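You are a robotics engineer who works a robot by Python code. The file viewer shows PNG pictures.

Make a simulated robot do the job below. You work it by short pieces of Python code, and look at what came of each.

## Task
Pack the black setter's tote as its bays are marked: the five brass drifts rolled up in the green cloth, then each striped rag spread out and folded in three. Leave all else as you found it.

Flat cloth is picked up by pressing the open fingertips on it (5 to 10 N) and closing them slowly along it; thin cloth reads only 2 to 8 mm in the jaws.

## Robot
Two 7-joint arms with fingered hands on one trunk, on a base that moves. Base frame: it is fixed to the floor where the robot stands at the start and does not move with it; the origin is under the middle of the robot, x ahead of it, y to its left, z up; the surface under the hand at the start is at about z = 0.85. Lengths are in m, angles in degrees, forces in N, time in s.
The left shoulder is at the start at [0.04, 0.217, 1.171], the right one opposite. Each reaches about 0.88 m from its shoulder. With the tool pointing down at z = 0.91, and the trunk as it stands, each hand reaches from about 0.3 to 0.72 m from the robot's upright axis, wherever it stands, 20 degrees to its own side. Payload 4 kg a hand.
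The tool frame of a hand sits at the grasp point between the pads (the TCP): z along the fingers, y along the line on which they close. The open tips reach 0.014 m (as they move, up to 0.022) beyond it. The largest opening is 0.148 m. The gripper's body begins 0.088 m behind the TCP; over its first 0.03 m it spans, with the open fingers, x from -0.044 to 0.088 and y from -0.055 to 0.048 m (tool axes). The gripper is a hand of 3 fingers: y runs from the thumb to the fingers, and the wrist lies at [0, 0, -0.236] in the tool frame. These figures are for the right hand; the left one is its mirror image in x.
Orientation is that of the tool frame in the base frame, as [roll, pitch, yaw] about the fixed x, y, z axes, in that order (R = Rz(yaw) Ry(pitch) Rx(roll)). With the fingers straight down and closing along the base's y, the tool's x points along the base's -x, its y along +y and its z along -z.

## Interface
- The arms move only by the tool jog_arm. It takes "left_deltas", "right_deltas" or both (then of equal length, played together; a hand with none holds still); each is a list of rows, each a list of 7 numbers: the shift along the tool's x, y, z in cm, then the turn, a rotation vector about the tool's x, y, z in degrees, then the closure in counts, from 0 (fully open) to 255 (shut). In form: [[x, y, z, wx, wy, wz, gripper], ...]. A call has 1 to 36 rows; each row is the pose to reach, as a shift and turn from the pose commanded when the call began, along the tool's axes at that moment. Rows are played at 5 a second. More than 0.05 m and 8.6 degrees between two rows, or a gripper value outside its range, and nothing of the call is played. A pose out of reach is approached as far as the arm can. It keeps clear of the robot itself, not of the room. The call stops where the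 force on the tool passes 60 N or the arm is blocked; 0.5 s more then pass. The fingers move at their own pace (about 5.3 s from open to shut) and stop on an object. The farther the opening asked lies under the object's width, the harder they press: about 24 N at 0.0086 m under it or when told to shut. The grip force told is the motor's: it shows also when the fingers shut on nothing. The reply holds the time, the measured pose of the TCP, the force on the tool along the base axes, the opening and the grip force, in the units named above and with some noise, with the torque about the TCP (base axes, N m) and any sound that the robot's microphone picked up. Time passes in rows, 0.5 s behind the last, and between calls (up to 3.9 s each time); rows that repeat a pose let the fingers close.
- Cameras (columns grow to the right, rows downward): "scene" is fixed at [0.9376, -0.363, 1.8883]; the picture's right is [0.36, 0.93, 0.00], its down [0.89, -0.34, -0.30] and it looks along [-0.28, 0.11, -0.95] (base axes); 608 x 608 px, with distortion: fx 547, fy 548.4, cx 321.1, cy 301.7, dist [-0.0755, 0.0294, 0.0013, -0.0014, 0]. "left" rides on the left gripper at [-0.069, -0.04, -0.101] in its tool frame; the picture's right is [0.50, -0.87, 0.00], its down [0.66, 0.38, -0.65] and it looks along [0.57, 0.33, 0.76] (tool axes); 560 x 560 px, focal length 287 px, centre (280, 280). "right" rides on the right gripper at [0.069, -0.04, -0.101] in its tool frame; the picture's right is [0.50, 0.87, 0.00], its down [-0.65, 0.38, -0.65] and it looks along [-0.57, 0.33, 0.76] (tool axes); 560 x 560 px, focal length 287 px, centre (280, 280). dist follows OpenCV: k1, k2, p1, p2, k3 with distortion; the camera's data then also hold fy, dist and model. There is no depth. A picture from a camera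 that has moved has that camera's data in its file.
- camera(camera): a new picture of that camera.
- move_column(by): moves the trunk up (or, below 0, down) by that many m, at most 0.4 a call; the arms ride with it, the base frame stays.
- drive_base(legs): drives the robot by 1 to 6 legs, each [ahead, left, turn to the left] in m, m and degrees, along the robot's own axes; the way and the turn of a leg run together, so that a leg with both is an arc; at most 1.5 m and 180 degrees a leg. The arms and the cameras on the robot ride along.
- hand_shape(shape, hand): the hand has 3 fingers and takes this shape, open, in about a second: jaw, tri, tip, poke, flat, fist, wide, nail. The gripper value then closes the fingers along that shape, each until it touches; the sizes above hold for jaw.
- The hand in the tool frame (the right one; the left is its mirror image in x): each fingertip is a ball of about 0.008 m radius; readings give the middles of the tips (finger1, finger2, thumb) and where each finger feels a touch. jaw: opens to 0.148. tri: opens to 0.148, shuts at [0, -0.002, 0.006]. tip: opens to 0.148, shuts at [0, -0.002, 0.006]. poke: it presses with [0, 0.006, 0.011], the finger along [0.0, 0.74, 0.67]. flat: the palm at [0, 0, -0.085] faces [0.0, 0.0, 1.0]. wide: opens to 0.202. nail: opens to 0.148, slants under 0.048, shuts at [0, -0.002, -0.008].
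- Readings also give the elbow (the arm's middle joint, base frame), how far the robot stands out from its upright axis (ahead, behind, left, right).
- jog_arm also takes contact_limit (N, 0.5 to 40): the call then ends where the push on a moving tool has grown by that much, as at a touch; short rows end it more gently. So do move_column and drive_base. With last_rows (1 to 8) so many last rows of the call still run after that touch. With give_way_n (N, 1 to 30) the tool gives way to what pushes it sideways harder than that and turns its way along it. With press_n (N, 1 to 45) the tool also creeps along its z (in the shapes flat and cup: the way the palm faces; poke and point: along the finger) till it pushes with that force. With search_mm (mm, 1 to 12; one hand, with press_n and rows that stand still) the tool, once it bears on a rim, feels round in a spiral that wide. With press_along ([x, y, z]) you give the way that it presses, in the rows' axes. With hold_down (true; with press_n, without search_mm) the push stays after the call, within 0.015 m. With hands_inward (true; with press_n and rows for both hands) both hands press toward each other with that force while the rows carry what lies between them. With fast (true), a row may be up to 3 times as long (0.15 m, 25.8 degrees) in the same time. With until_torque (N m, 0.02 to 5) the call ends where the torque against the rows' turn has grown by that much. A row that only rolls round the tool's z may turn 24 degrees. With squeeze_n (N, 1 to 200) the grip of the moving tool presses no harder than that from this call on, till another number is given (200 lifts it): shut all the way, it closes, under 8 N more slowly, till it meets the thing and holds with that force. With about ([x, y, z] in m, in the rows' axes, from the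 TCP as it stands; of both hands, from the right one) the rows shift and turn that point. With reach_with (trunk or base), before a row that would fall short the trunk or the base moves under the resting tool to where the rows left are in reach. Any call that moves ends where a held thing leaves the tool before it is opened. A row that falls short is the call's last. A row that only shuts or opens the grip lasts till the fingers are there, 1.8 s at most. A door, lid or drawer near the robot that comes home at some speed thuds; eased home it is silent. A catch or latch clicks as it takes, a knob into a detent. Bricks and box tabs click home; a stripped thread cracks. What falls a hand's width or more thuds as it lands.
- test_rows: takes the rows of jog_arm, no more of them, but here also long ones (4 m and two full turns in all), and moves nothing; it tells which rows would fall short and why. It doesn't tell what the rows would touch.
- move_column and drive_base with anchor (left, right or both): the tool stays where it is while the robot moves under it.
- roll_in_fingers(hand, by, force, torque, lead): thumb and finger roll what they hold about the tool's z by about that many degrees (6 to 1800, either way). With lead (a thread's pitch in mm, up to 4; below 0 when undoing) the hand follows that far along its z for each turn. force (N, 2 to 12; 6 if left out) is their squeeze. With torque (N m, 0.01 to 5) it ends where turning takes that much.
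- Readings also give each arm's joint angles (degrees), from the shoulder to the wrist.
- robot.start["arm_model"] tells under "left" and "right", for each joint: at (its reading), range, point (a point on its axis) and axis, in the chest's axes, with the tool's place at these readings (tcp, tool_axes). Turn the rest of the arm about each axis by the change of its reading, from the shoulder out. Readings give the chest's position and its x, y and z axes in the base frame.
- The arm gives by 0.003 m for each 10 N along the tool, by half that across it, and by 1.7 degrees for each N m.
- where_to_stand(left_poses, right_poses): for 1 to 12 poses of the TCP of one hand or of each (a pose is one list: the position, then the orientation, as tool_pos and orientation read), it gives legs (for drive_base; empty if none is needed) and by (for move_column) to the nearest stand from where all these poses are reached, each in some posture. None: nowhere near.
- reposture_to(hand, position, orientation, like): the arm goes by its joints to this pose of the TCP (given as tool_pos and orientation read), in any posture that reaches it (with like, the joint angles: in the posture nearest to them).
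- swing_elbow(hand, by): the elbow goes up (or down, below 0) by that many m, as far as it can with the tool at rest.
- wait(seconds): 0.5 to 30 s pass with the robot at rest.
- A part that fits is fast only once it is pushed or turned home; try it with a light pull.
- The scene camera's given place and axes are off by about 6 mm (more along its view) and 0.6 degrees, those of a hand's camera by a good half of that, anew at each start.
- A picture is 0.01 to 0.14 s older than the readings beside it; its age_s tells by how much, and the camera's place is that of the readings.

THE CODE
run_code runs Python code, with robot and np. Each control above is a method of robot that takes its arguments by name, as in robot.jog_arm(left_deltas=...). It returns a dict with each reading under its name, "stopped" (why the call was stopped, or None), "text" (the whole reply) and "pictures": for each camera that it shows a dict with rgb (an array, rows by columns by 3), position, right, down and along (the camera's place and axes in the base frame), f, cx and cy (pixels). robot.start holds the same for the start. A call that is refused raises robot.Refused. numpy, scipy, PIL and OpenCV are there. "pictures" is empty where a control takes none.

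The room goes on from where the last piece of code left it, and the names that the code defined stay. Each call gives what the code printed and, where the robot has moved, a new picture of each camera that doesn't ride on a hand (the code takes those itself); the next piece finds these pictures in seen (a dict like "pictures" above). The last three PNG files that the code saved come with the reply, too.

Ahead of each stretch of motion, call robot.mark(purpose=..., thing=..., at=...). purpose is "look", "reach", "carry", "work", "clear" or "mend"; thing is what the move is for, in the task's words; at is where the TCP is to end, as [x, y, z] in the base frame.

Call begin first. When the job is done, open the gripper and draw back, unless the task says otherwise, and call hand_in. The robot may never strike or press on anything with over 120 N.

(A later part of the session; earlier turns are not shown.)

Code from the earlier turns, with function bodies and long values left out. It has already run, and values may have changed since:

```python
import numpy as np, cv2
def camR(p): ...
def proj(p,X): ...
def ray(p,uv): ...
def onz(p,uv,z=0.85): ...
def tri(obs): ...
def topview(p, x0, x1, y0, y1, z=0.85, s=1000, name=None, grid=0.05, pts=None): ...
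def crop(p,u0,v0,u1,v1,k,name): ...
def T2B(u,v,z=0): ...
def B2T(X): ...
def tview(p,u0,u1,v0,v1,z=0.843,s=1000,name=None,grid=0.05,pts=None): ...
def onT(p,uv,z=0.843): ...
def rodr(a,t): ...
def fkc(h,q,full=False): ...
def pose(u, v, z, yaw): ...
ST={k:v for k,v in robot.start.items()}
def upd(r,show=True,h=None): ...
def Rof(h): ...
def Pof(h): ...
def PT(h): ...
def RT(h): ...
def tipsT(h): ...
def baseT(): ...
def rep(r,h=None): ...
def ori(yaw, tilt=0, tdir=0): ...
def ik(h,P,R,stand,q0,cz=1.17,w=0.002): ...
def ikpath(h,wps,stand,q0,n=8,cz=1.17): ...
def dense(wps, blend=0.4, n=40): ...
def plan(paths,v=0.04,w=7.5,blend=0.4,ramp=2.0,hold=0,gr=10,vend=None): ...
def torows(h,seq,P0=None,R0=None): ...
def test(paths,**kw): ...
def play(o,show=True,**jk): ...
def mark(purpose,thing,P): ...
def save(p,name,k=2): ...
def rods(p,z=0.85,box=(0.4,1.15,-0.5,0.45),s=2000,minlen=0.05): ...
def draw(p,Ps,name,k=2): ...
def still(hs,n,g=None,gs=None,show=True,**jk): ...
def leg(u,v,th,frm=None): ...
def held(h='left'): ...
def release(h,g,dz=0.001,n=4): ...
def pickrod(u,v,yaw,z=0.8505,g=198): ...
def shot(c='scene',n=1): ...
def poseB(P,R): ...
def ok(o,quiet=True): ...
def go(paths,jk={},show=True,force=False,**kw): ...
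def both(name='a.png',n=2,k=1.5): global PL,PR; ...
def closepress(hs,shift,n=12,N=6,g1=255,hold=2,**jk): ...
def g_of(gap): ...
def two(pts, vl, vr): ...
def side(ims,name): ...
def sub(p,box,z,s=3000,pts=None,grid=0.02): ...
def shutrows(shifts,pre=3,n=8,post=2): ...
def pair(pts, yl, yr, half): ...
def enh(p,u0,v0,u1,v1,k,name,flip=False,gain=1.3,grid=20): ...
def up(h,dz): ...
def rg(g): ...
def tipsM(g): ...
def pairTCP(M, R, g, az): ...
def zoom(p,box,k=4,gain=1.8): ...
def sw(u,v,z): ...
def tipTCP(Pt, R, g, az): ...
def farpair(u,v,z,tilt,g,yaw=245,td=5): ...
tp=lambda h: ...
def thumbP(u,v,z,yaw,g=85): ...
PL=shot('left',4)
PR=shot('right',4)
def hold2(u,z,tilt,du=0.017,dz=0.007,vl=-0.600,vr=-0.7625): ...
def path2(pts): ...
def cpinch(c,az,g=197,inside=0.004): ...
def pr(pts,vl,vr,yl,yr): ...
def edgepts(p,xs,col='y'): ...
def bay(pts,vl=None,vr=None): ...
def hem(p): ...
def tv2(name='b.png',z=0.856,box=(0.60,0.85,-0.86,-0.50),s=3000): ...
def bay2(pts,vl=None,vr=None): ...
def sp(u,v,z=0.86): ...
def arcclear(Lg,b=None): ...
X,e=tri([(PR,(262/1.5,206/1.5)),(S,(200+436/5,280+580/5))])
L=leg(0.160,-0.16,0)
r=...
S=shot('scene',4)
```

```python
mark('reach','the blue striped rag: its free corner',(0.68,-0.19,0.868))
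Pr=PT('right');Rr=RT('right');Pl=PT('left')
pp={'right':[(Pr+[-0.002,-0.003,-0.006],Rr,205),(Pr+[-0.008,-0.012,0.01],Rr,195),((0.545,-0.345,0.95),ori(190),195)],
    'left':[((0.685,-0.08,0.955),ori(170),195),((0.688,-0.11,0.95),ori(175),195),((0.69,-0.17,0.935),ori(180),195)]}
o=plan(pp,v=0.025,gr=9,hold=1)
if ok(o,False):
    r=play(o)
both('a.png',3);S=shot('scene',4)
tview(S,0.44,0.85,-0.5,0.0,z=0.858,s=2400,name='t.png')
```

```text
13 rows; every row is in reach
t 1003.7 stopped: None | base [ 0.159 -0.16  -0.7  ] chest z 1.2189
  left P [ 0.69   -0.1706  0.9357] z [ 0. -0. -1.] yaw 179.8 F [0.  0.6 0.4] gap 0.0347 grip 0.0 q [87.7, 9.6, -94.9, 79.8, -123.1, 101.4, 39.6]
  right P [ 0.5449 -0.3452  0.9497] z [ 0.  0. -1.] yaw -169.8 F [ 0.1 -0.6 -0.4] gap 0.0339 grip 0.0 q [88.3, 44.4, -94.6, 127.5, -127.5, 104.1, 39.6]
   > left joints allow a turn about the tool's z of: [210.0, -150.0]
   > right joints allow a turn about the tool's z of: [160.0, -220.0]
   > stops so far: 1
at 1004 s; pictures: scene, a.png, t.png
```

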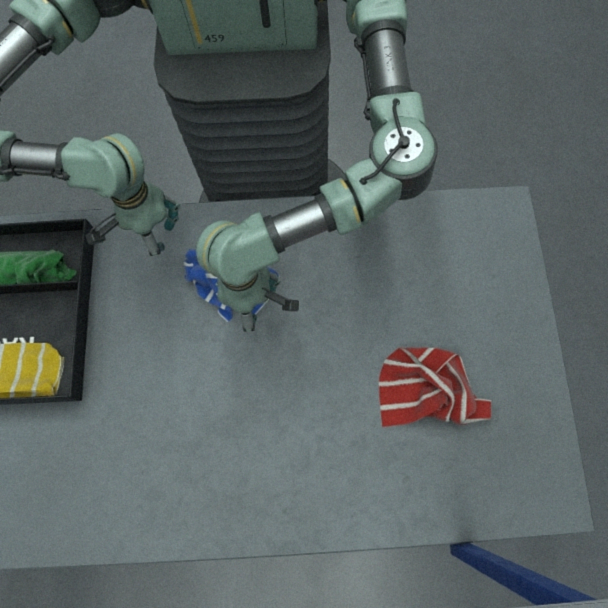

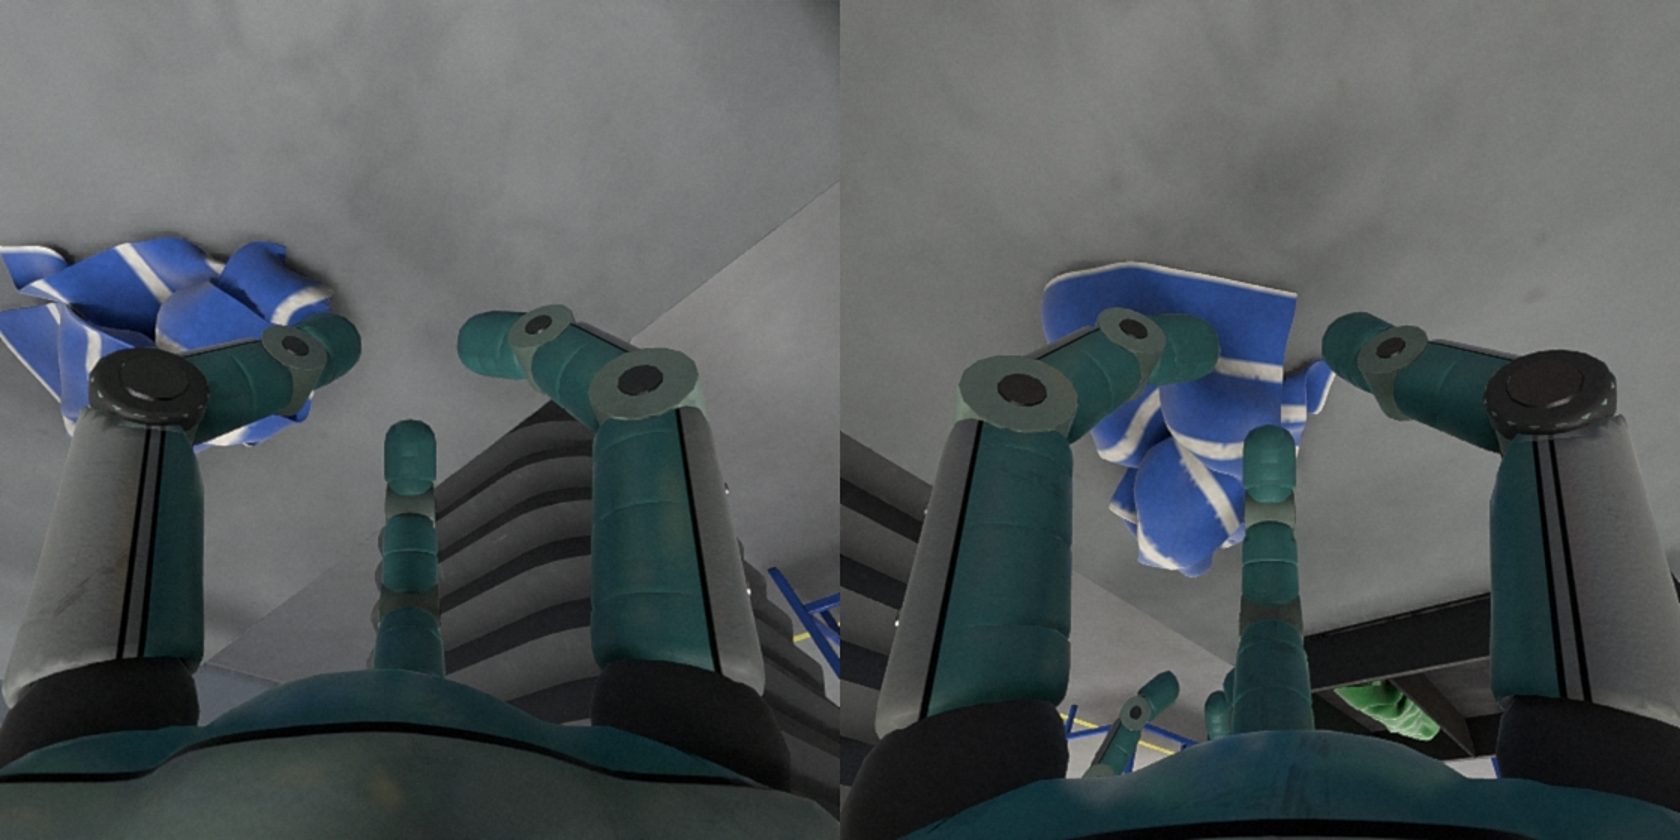

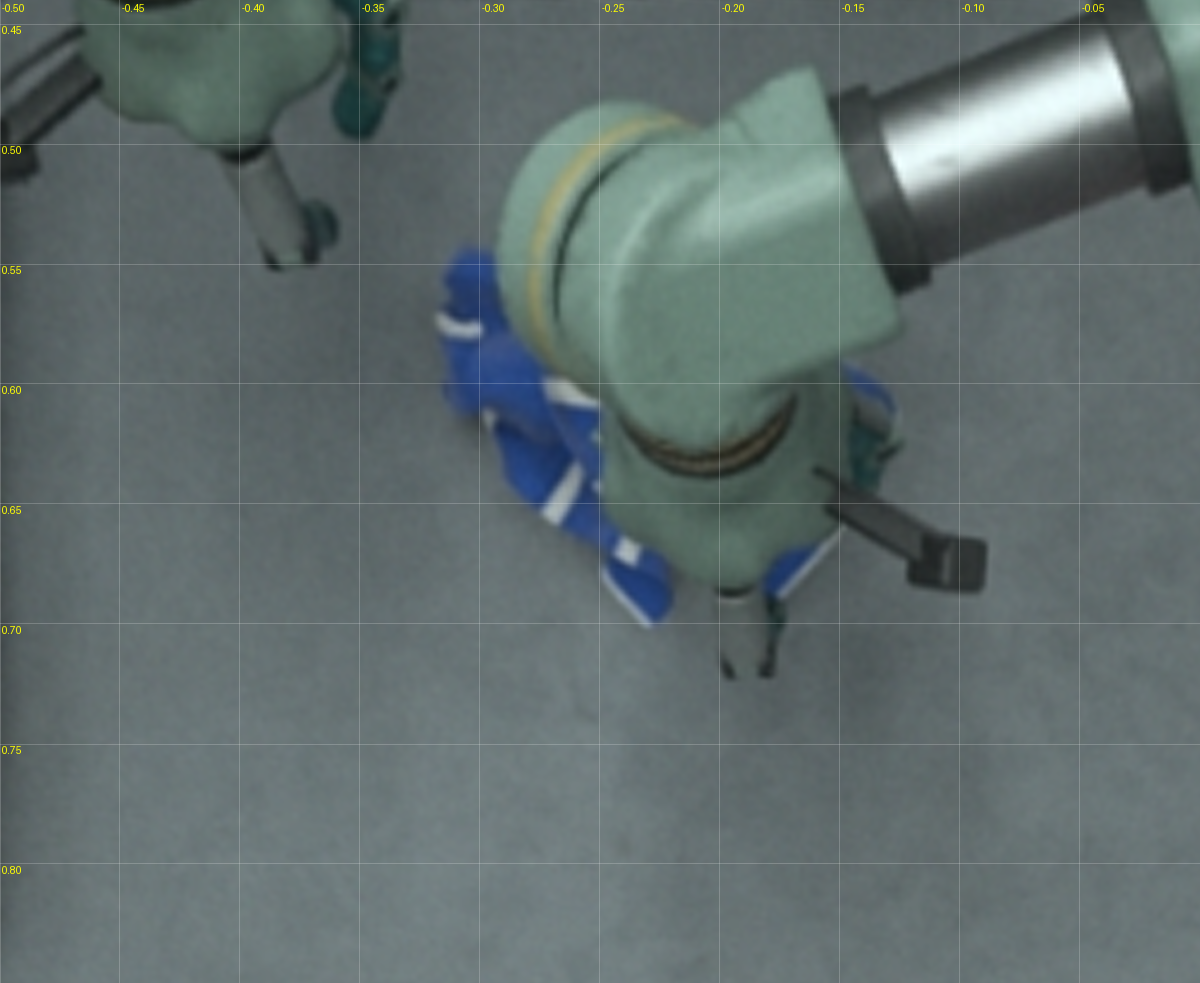

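```python
side([zoom(PL,(120,160,350,400),4,1.4),zoom(PR,(0,140,240,320),4,1.4)],'a.png')
c0=np.array([(1297-840)/1.5,294/1.5])
for z in (0.852,0.86,0.87): print(z,onT(PL,c0,z).round(4),onT(PL,((1283-840)/1.5,375/1.5),z).round(4),onT(PL,((1200-840)/1.5,275/1.5),z).round(4))
X,e=tri([(PL,c0),(S,proj(S,T2B(0.70,-0.19,0.858))[0])]);print(B2T(X),e)
```

```text
0.852 [[ 0.7018 -0.1831  0.852 ]] [[ 0.6753 -0.219   0.852 ]] [[ 0.669  -0.1538  0.852 ]]
0.86 [[ 0.7029 -0.1796  0.86  ]] [[ 0.6776 -0.214   0.86  ]] [[ 0.6716 -0.1515  0.86  ]]
0.87 [[ 0.7044 -0.1752  0.87  ]] [[ 0.6805 -0.2076  0.87  ]] [[ 0.6748 -0.1487  0.87  ]]
[ 0.69675663 -0.1913809   0.83667478] [array([-2.4,  3.5]), array([0.7, 1.4])]
at 1004 s; pictures: a.png
```

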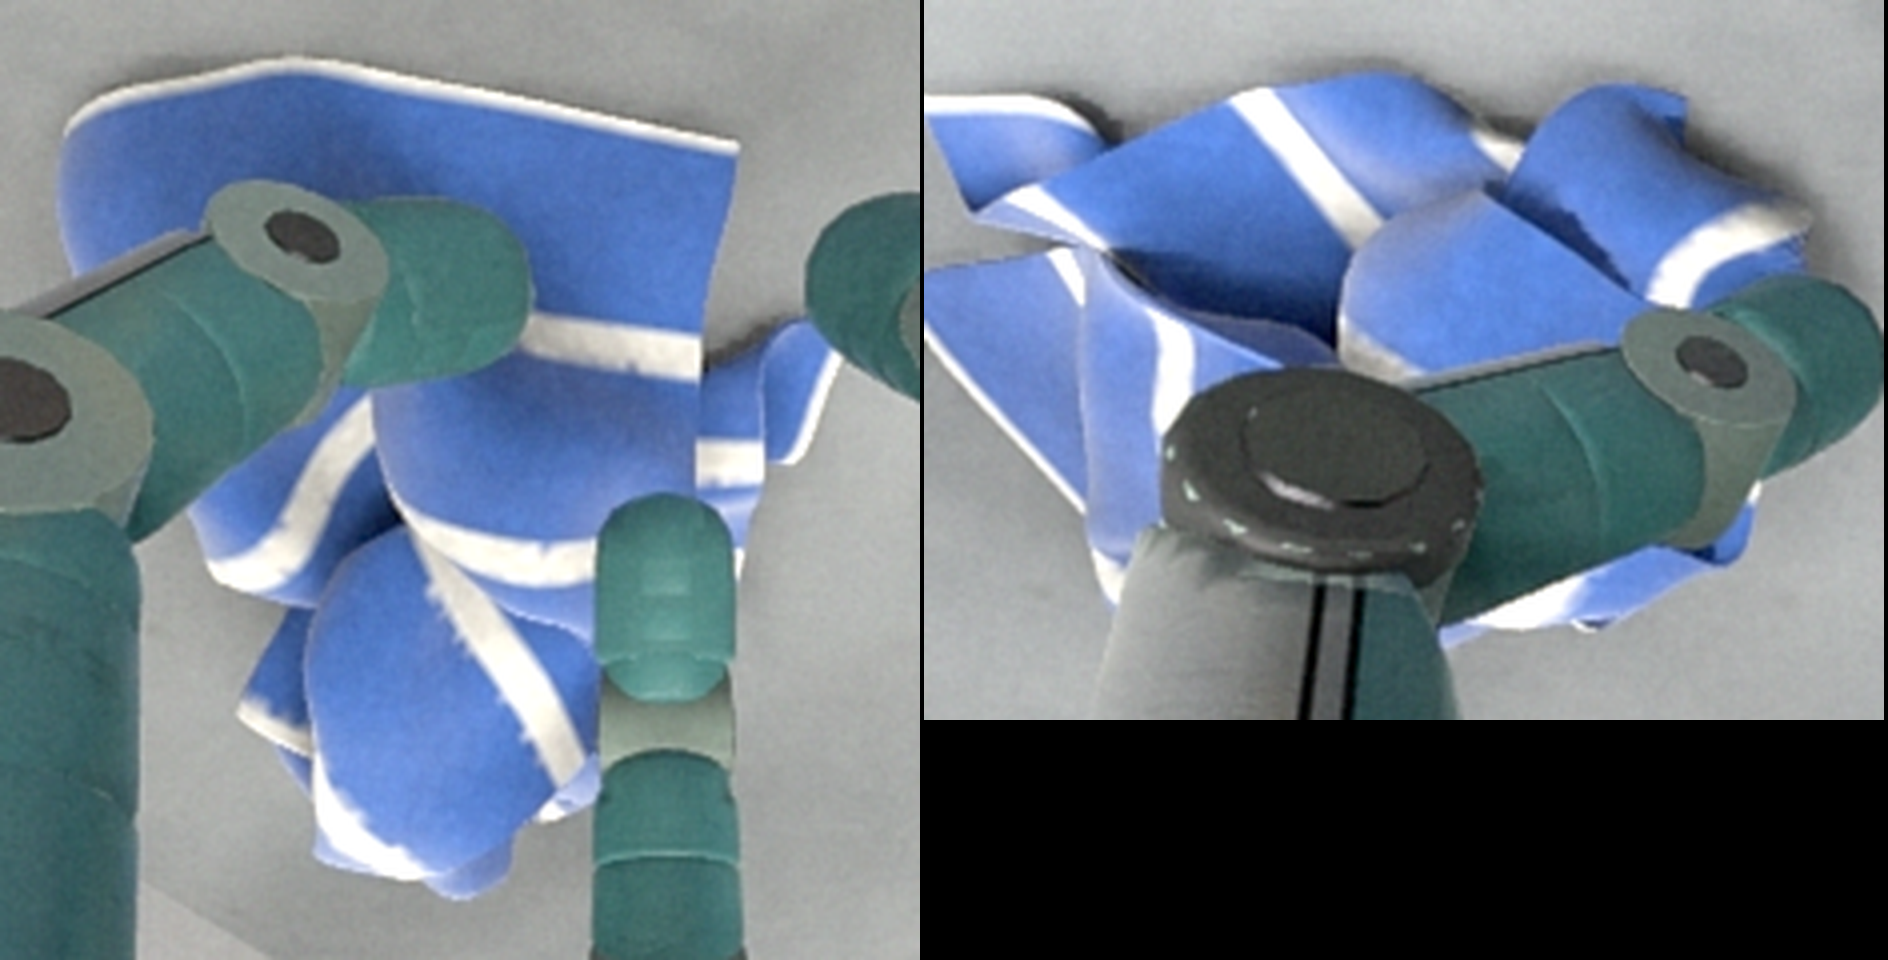

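```python
R_=ori(185)
r=go({'left':[((0.682,-0.1845,0.90),R_,197),((0.681,-0.185,0.870),R_,197)]},v=0.02,show=False);print(r['stopped'])
r=play(shutrows({'left':(0,0,0)},pre=3,n=7),press_n=7)
if not r['stopped']:
    P=PT('left')
    mark('work','the blue striped rag: draw it open',(0.78,-0.02,0.96))
    r=go({'left':[(P+[0.008,0.008,0.035],ori(188),255),((0.78,-0.02,0.96),ori(225),255)]},v=[0.015,0.03],ramp=1.5,hold=1)
both('a.png',2);S=shot('scene',4)
tview(S,0.44,0.85,-0.4,0.1,z=0.858,s=2400,name='t.png')
```

```text
None
t 1009.4 stopped: None | base [ 0.159 -0.16  -0.7  ] chest z 1.219
  left P [ 0.6814 -0.1845  0.8652] z [ 0.  0. -1.] yaw -175.0 F [0.8 0.2 7. ] gap 0.0 grip 24.1 q [80.2, 7.0, -96.4, 76.5, -127.3, 96.2, 47.4]
   > left_mean force: [0.43, 0.16, 5.97]
   > right_mean force: [-0.11, -0.7, -0.29]
   > left joints allow a turn about the tool's z of: [220.0, -140.0]
   > stops so far: 1
t 1012.8 stopped: None | base [ 0.159 -0.16  -0.7  ] chest z 1.2189
  left P [ 0.7795 -0.0195  0.9565] z [-0. -0. -1.] yaw -135.1 F [-0.3 -0.4  0.3] gap 0.0 grip 3.1 q [88.9, 20.8, -92.8, 63.9, -122.3, 104.7, 55.9]
   > left joints allow a turn about the tool's z of: [230.0, -130.0]
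   > stops so far: 1
at 1013 s; pictures: scene, a.png, t.png
```

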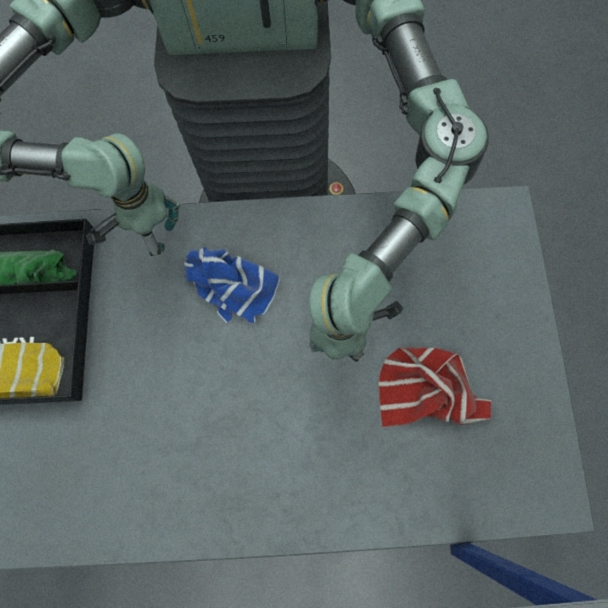

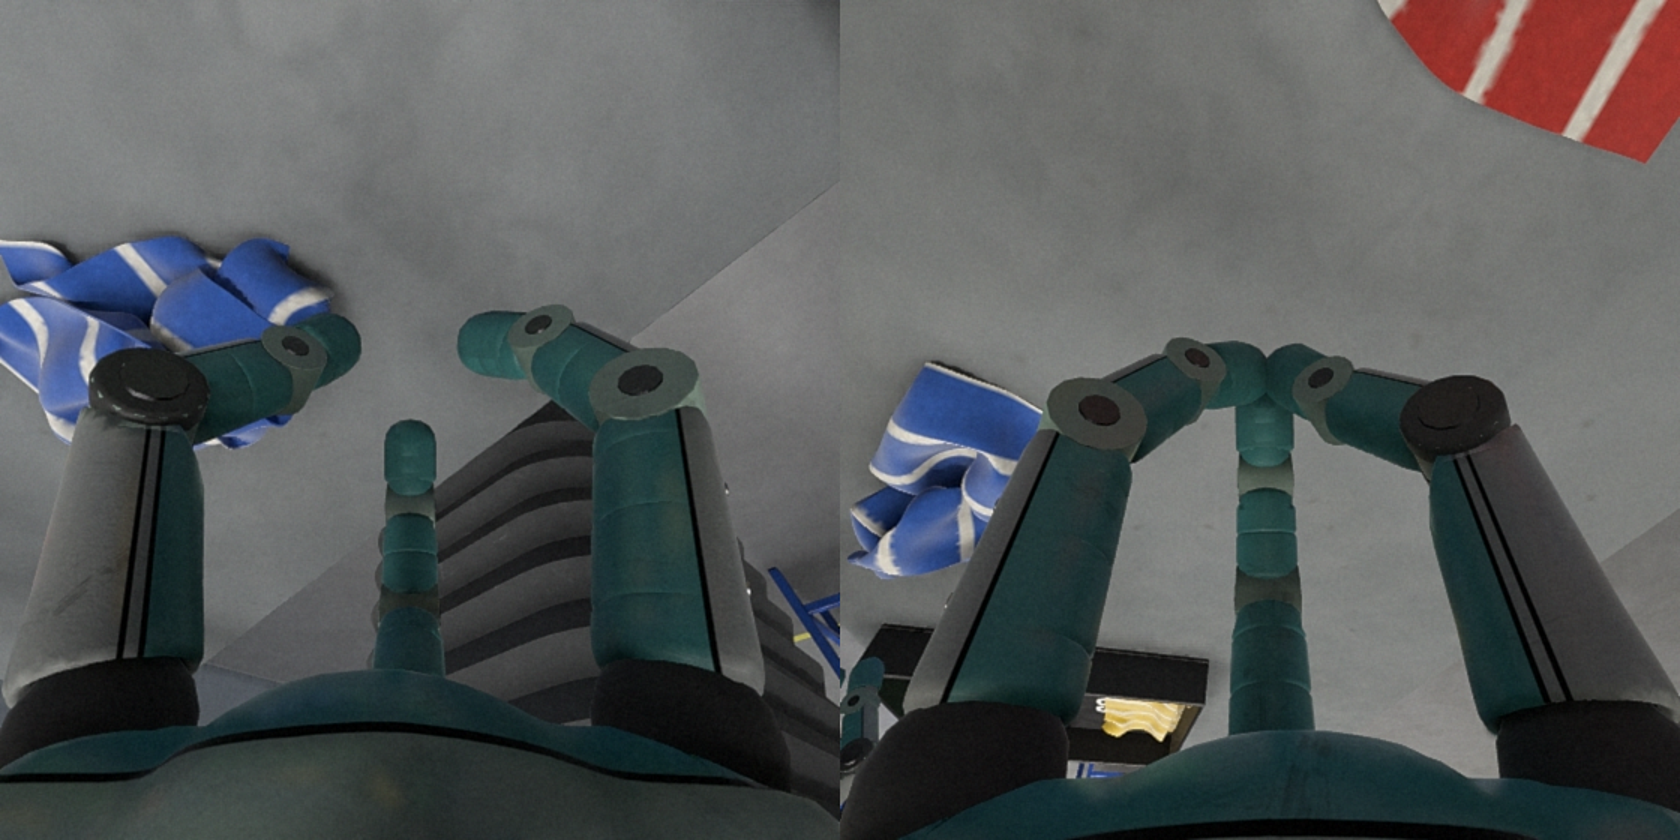

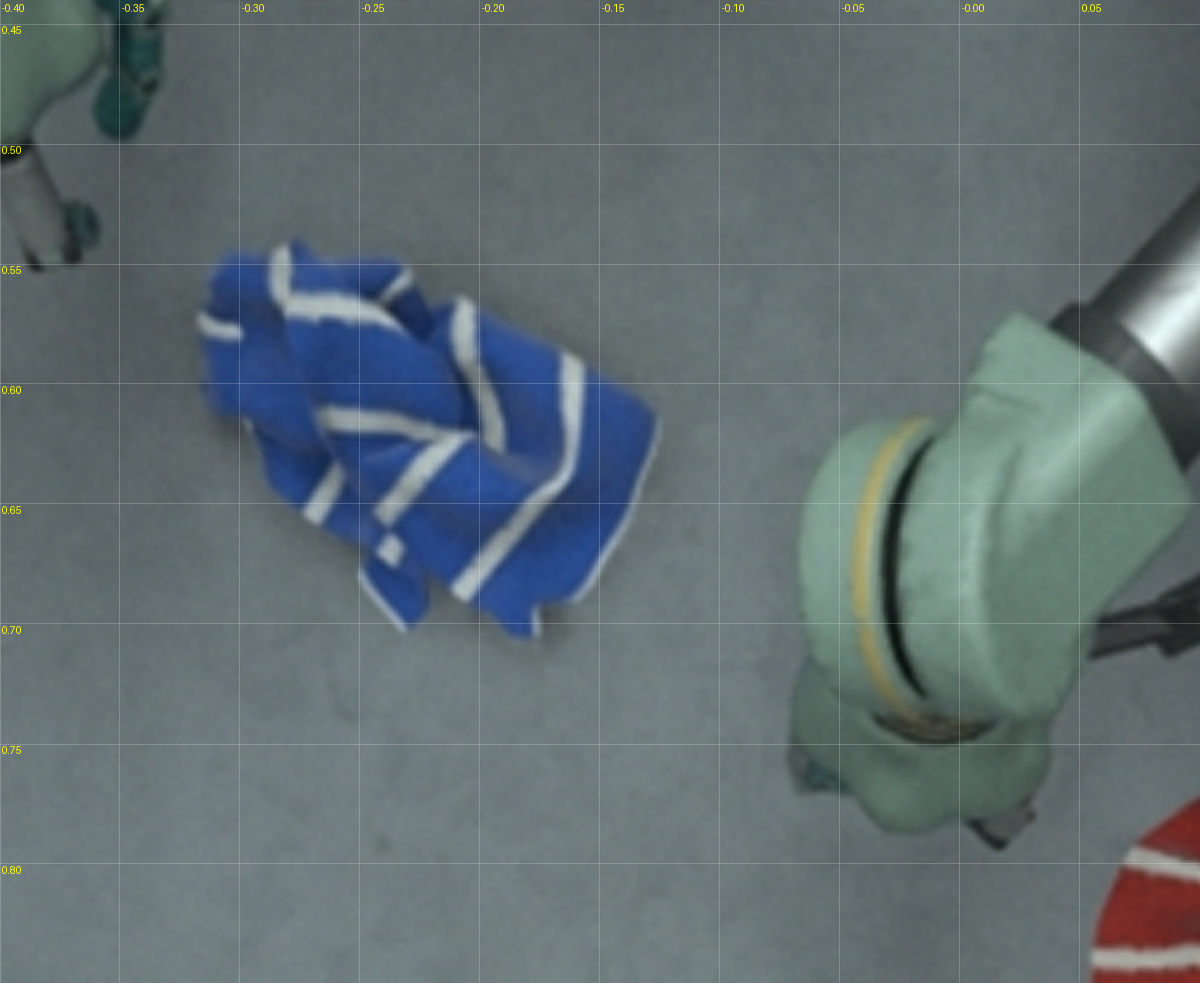

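```python
mark('mend','the blue striped rag: retake the corner',(0.68,-0.183,0.868))
r=go({'left':[((0.705,-0.16,0.935),ori(190),200),((0.69,-0.178,0.915),ori(185),193)]},v=0.035,gr=9,hold=2)
both('a.png',3)
side([zoom(PL,(120,160,380,400),4,1.4),sub(PL,(0.62,0.74,-0.26,-0.11),0.855,s=6000,grid=0.01)],'a.png')
```

```text
t 1015.5 stopped: None | base [ 0.159 -0.16  -0.7  ] chest z 1.2189
  left P [ 0.6905 -0.1793  0.9144] z [ 0.01  0.   -1.  ] yaw -174.8 F [0.2 0.7 0.9] gap 0.0374 grip 0.1 q [86.0, 7.9, -96.2, 77.8, -123.5, 99.0, 46.0]
   > left_mean force: [0.4, 0.24, 0.85]
   > right_mean force: [-0.24, -0.61, -0.28]
   > left joints allow a turn about the tool's z of: [220.0, -150.0]
   > stops so far: 1
at 1016 s; pictures: scene, a.png
```

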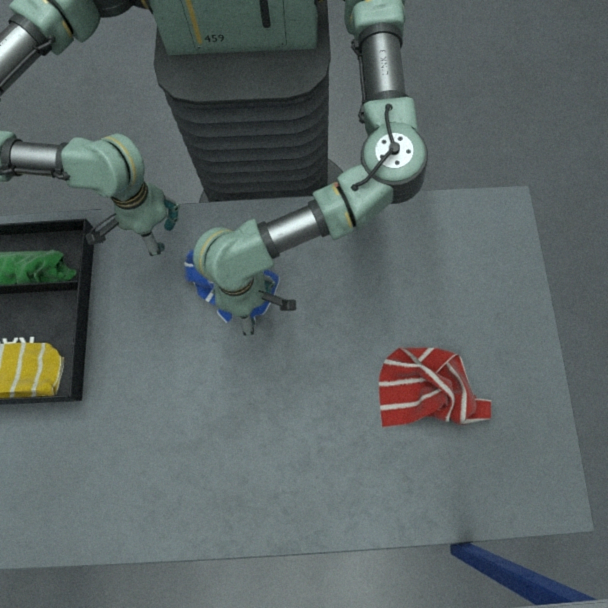

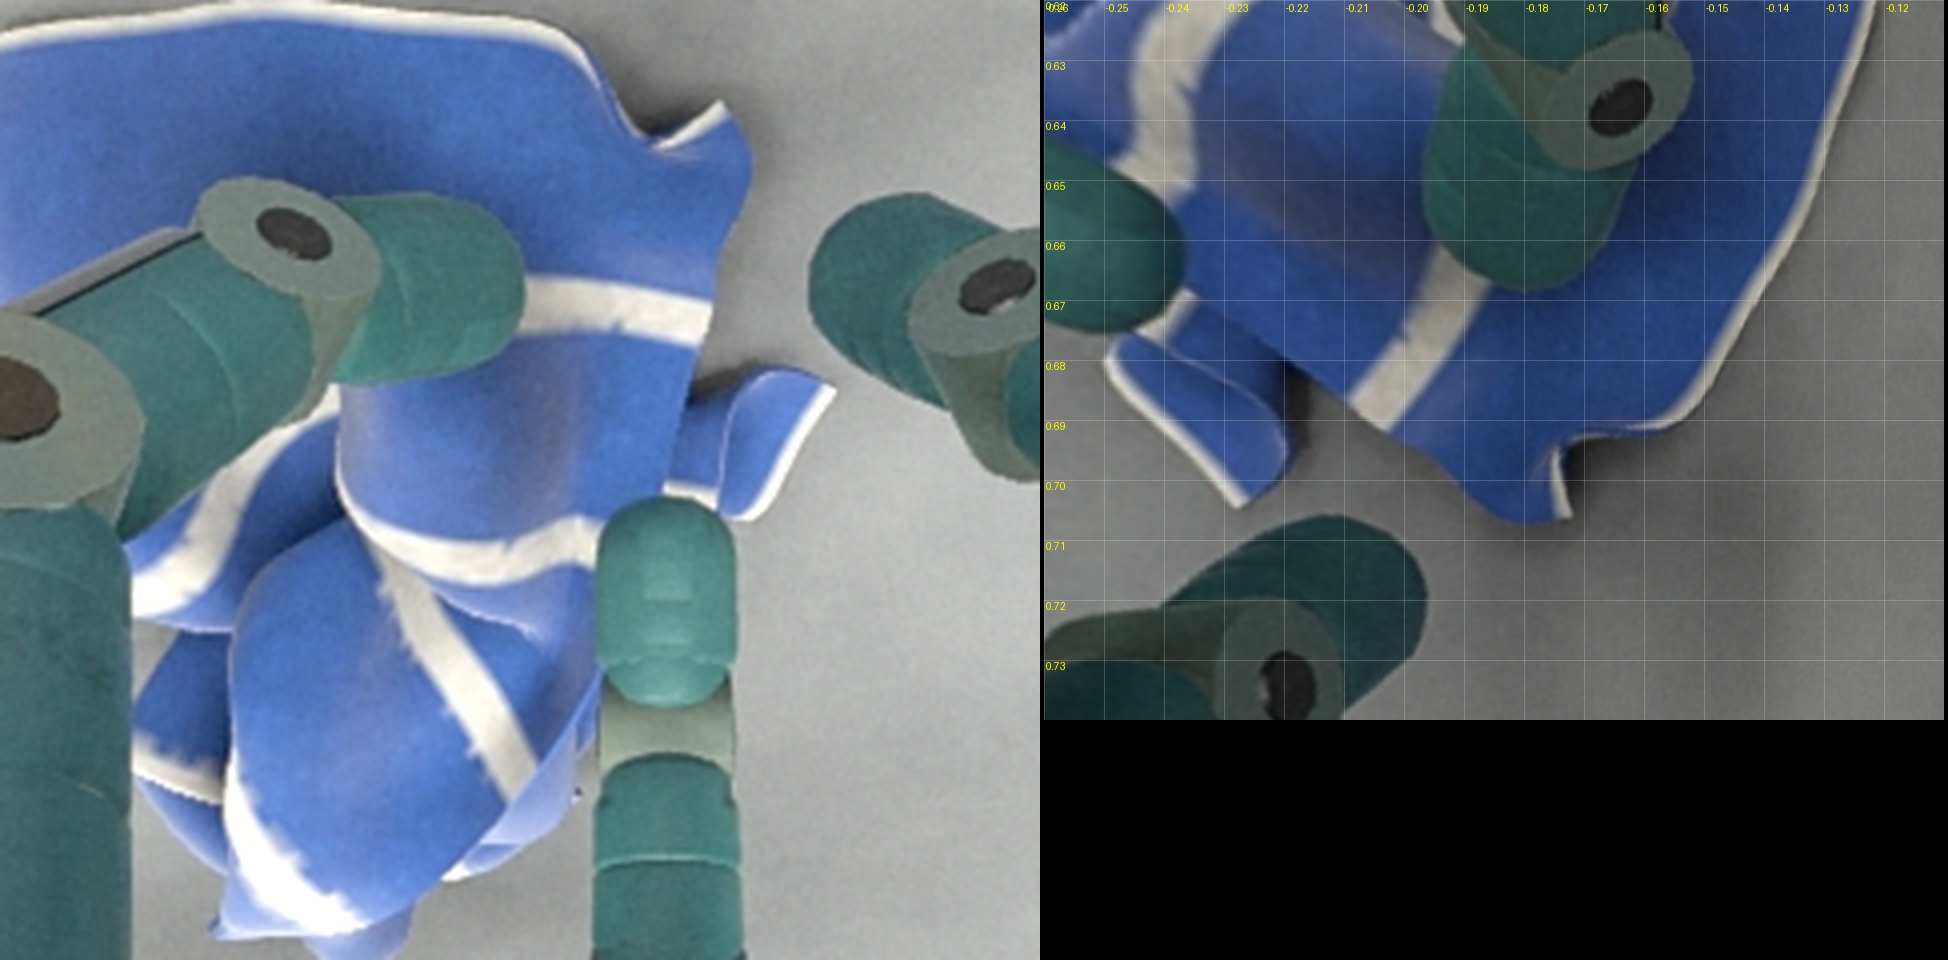

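```python
R_=ori(165)
r=go({'left':[((0.677,-0.175,0.89),R_,194),((0.676,-0.175,0.870),R_,194)]},v=0.02,show=False);print(r['stopped'])
r=play(shutrows({'left':(0,0,0)},pre=3,n=8),press_n=8)
both('b.png',1)
if not r['stopped'] and ST['left_finger_gap']>0.002:
    P=PT('left')
    mark('work','the blue striped rag: draw it open',(0.78,-0.02,0.96))
    r=go({'left':[(P+[0.008,0.008,0.035],ori(168),255),((0.78,-0.02,0.96),ori(205),255)]},v=[0.015,0.03],ramp=1.5,hold=1)
both('a.png',2);S=shot('scene',4)
tview(S,0.44,0.85,-0.4,0.1,z=0.858,s=2400,name='t.png')
```

```text
None
t 1021.7 stopped: None | base [ 0.159 -0.16  -0.7  ] chest z 1.2191
  left P [ 0.6767 -0.1752  0.8664] z [-0. -0. -1.] yaw 164.8 F [ 0.8 -1.   7.8] gap 0.0018 grip 24.4 q [81.7, 8.7, -98.7, 79.1, -124.5, 93.8, 29.2]
   > left_mean force: [0.45, -0.24, 7.28]
   > right_mean force: [-0.21, -0.41, -0.17]
   > left joints allow a turn about the tool's z of: [200.0, -160.0]
   > stops so far: 1
at 1022 s; pictures: scene, b.png, a.png, t.png
```

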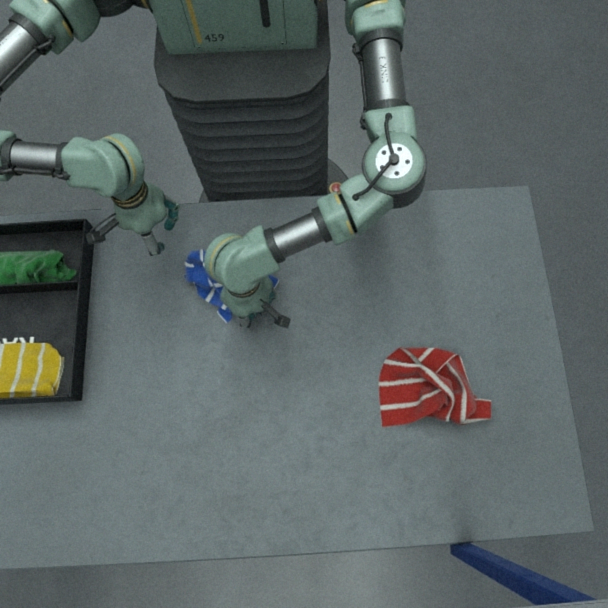

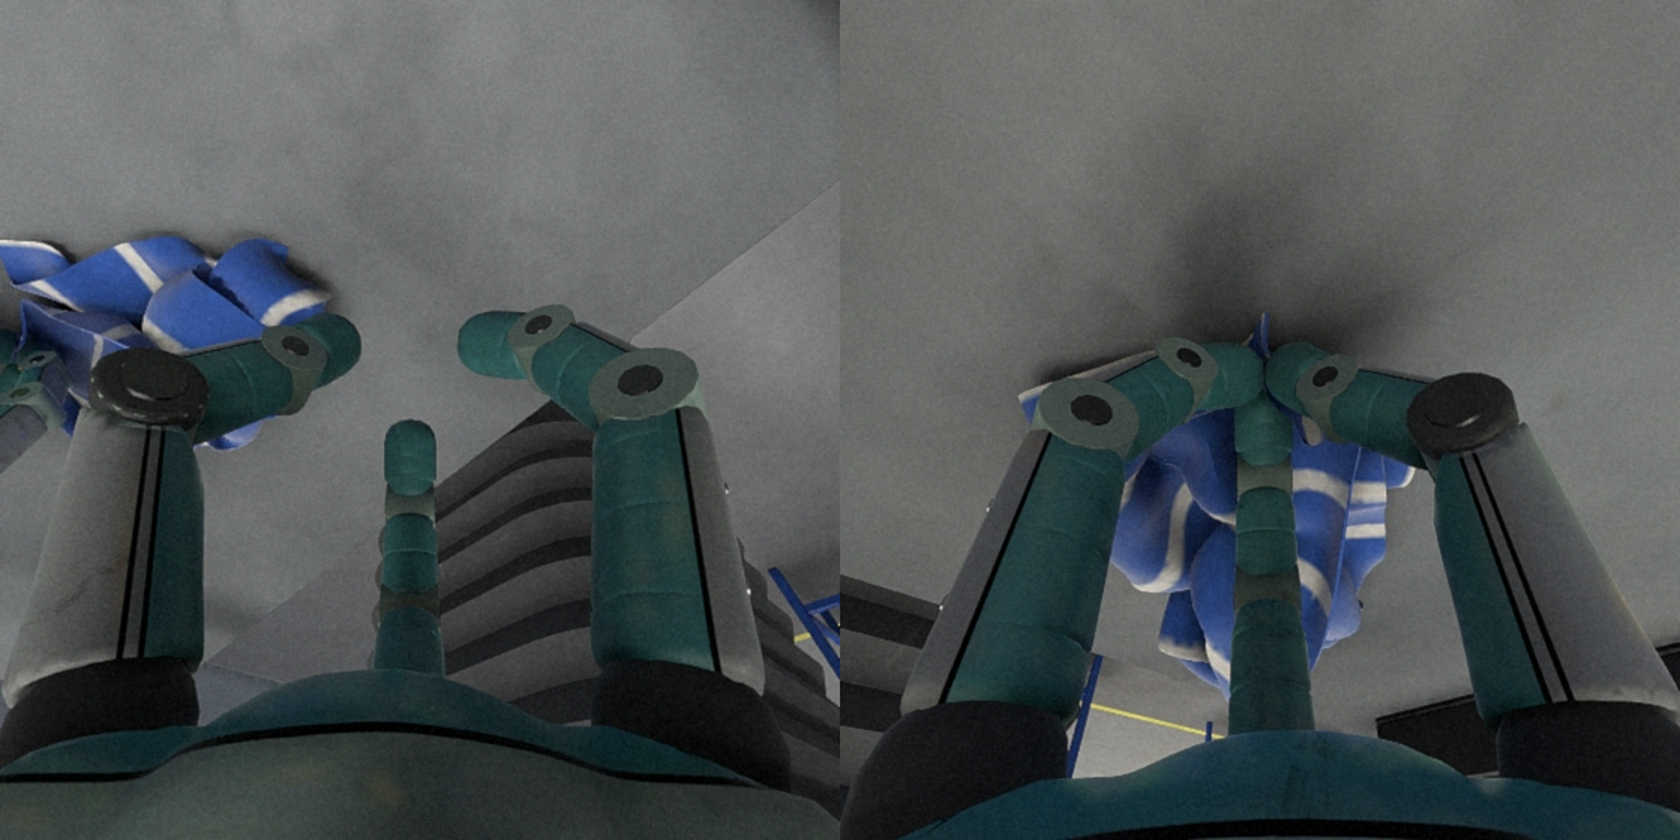

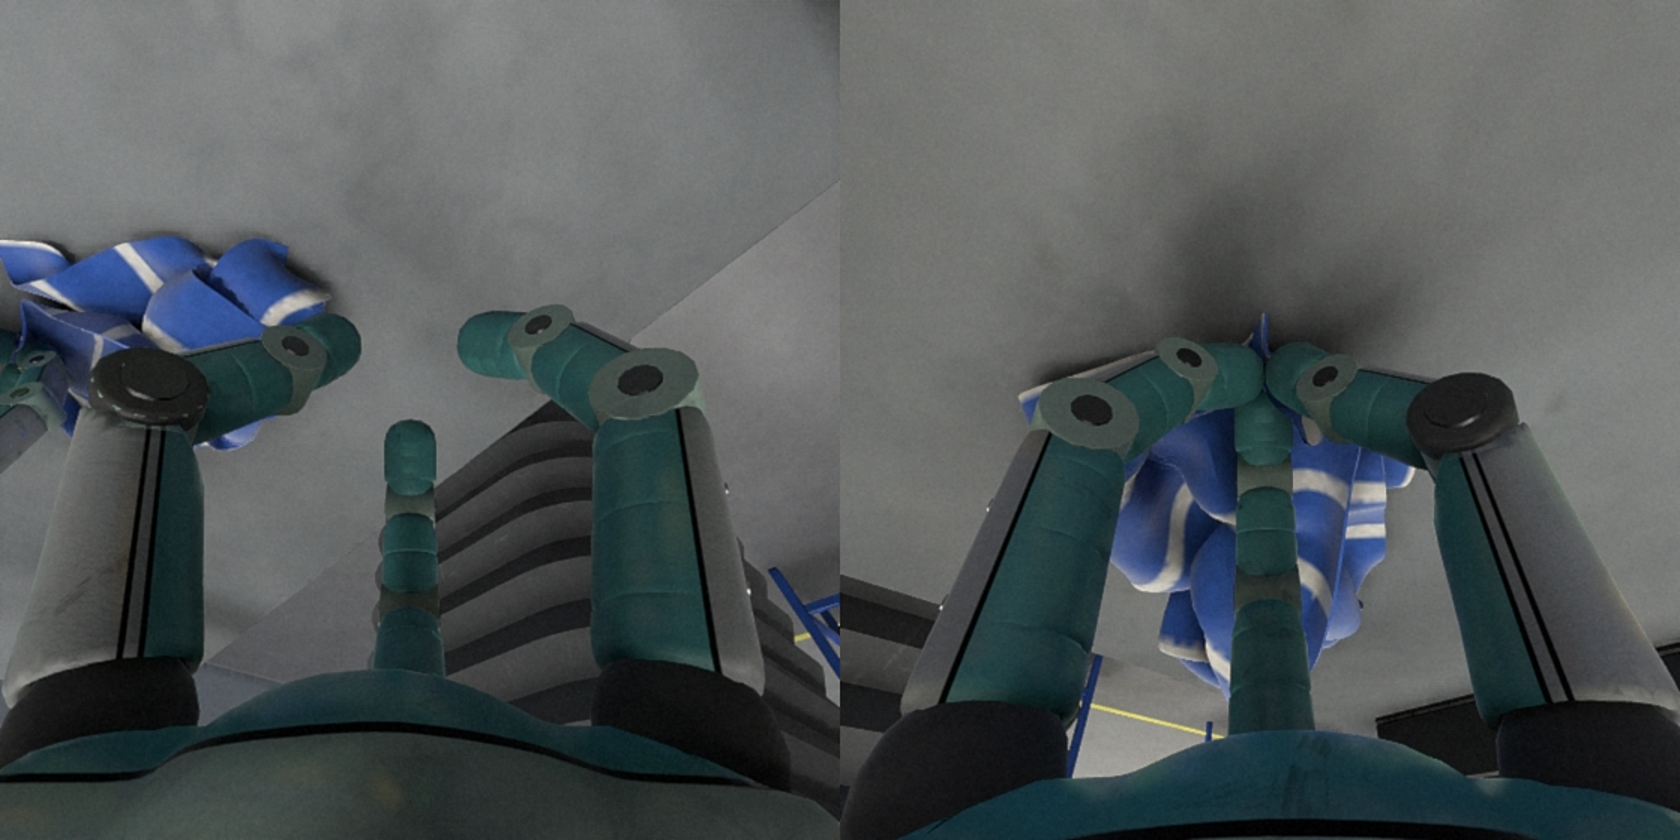

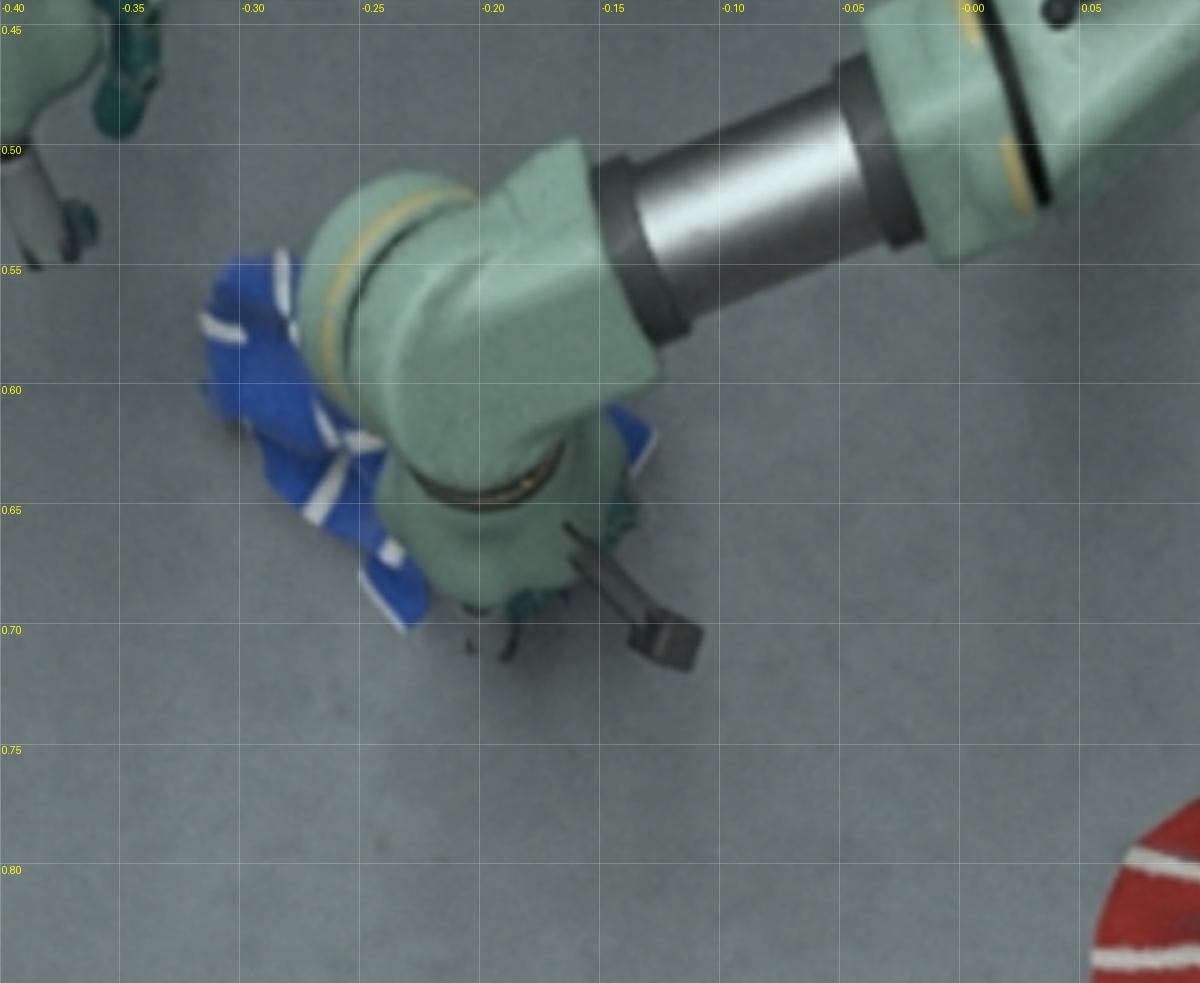

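```python
P=PT('left')
mark('work','the blue striped rag: draw it open',(0.78,-0.02,0.96))
r=go({'left':[(P+[0.008,0.008,0.035],ori(168),255),((0.78,-0.02,0.97),ori(200),255)]},v=[0.015,0.03],ramp=1.5,hold=1)
both('a.png',2);S=shot('scene',4)
tview(S,0.44,0.85,-0.4,0.1,z=0.858,s=2400,name='t.png')
```

```text
t 1024.6 stopped: None | base [ 0.159 -0.16  -0.7  ] chest z 1.219
  left P [ 0.7795 -0.0183  0.9662] z [-0.01  0.01 -1.  ] yaw -159.9 F [-0.1  0.2 -0.5] gap 0.0017 grip 23.4 q [91.7, 20.5, -96.7, 63.9, -118.4, 103.3, 31.8]
   > left joints allow a turn about the tool's z of: [200.0, -160.0]
   > stops so far: 1
at 1025 s; pictures: scene, a.png, t.png
```

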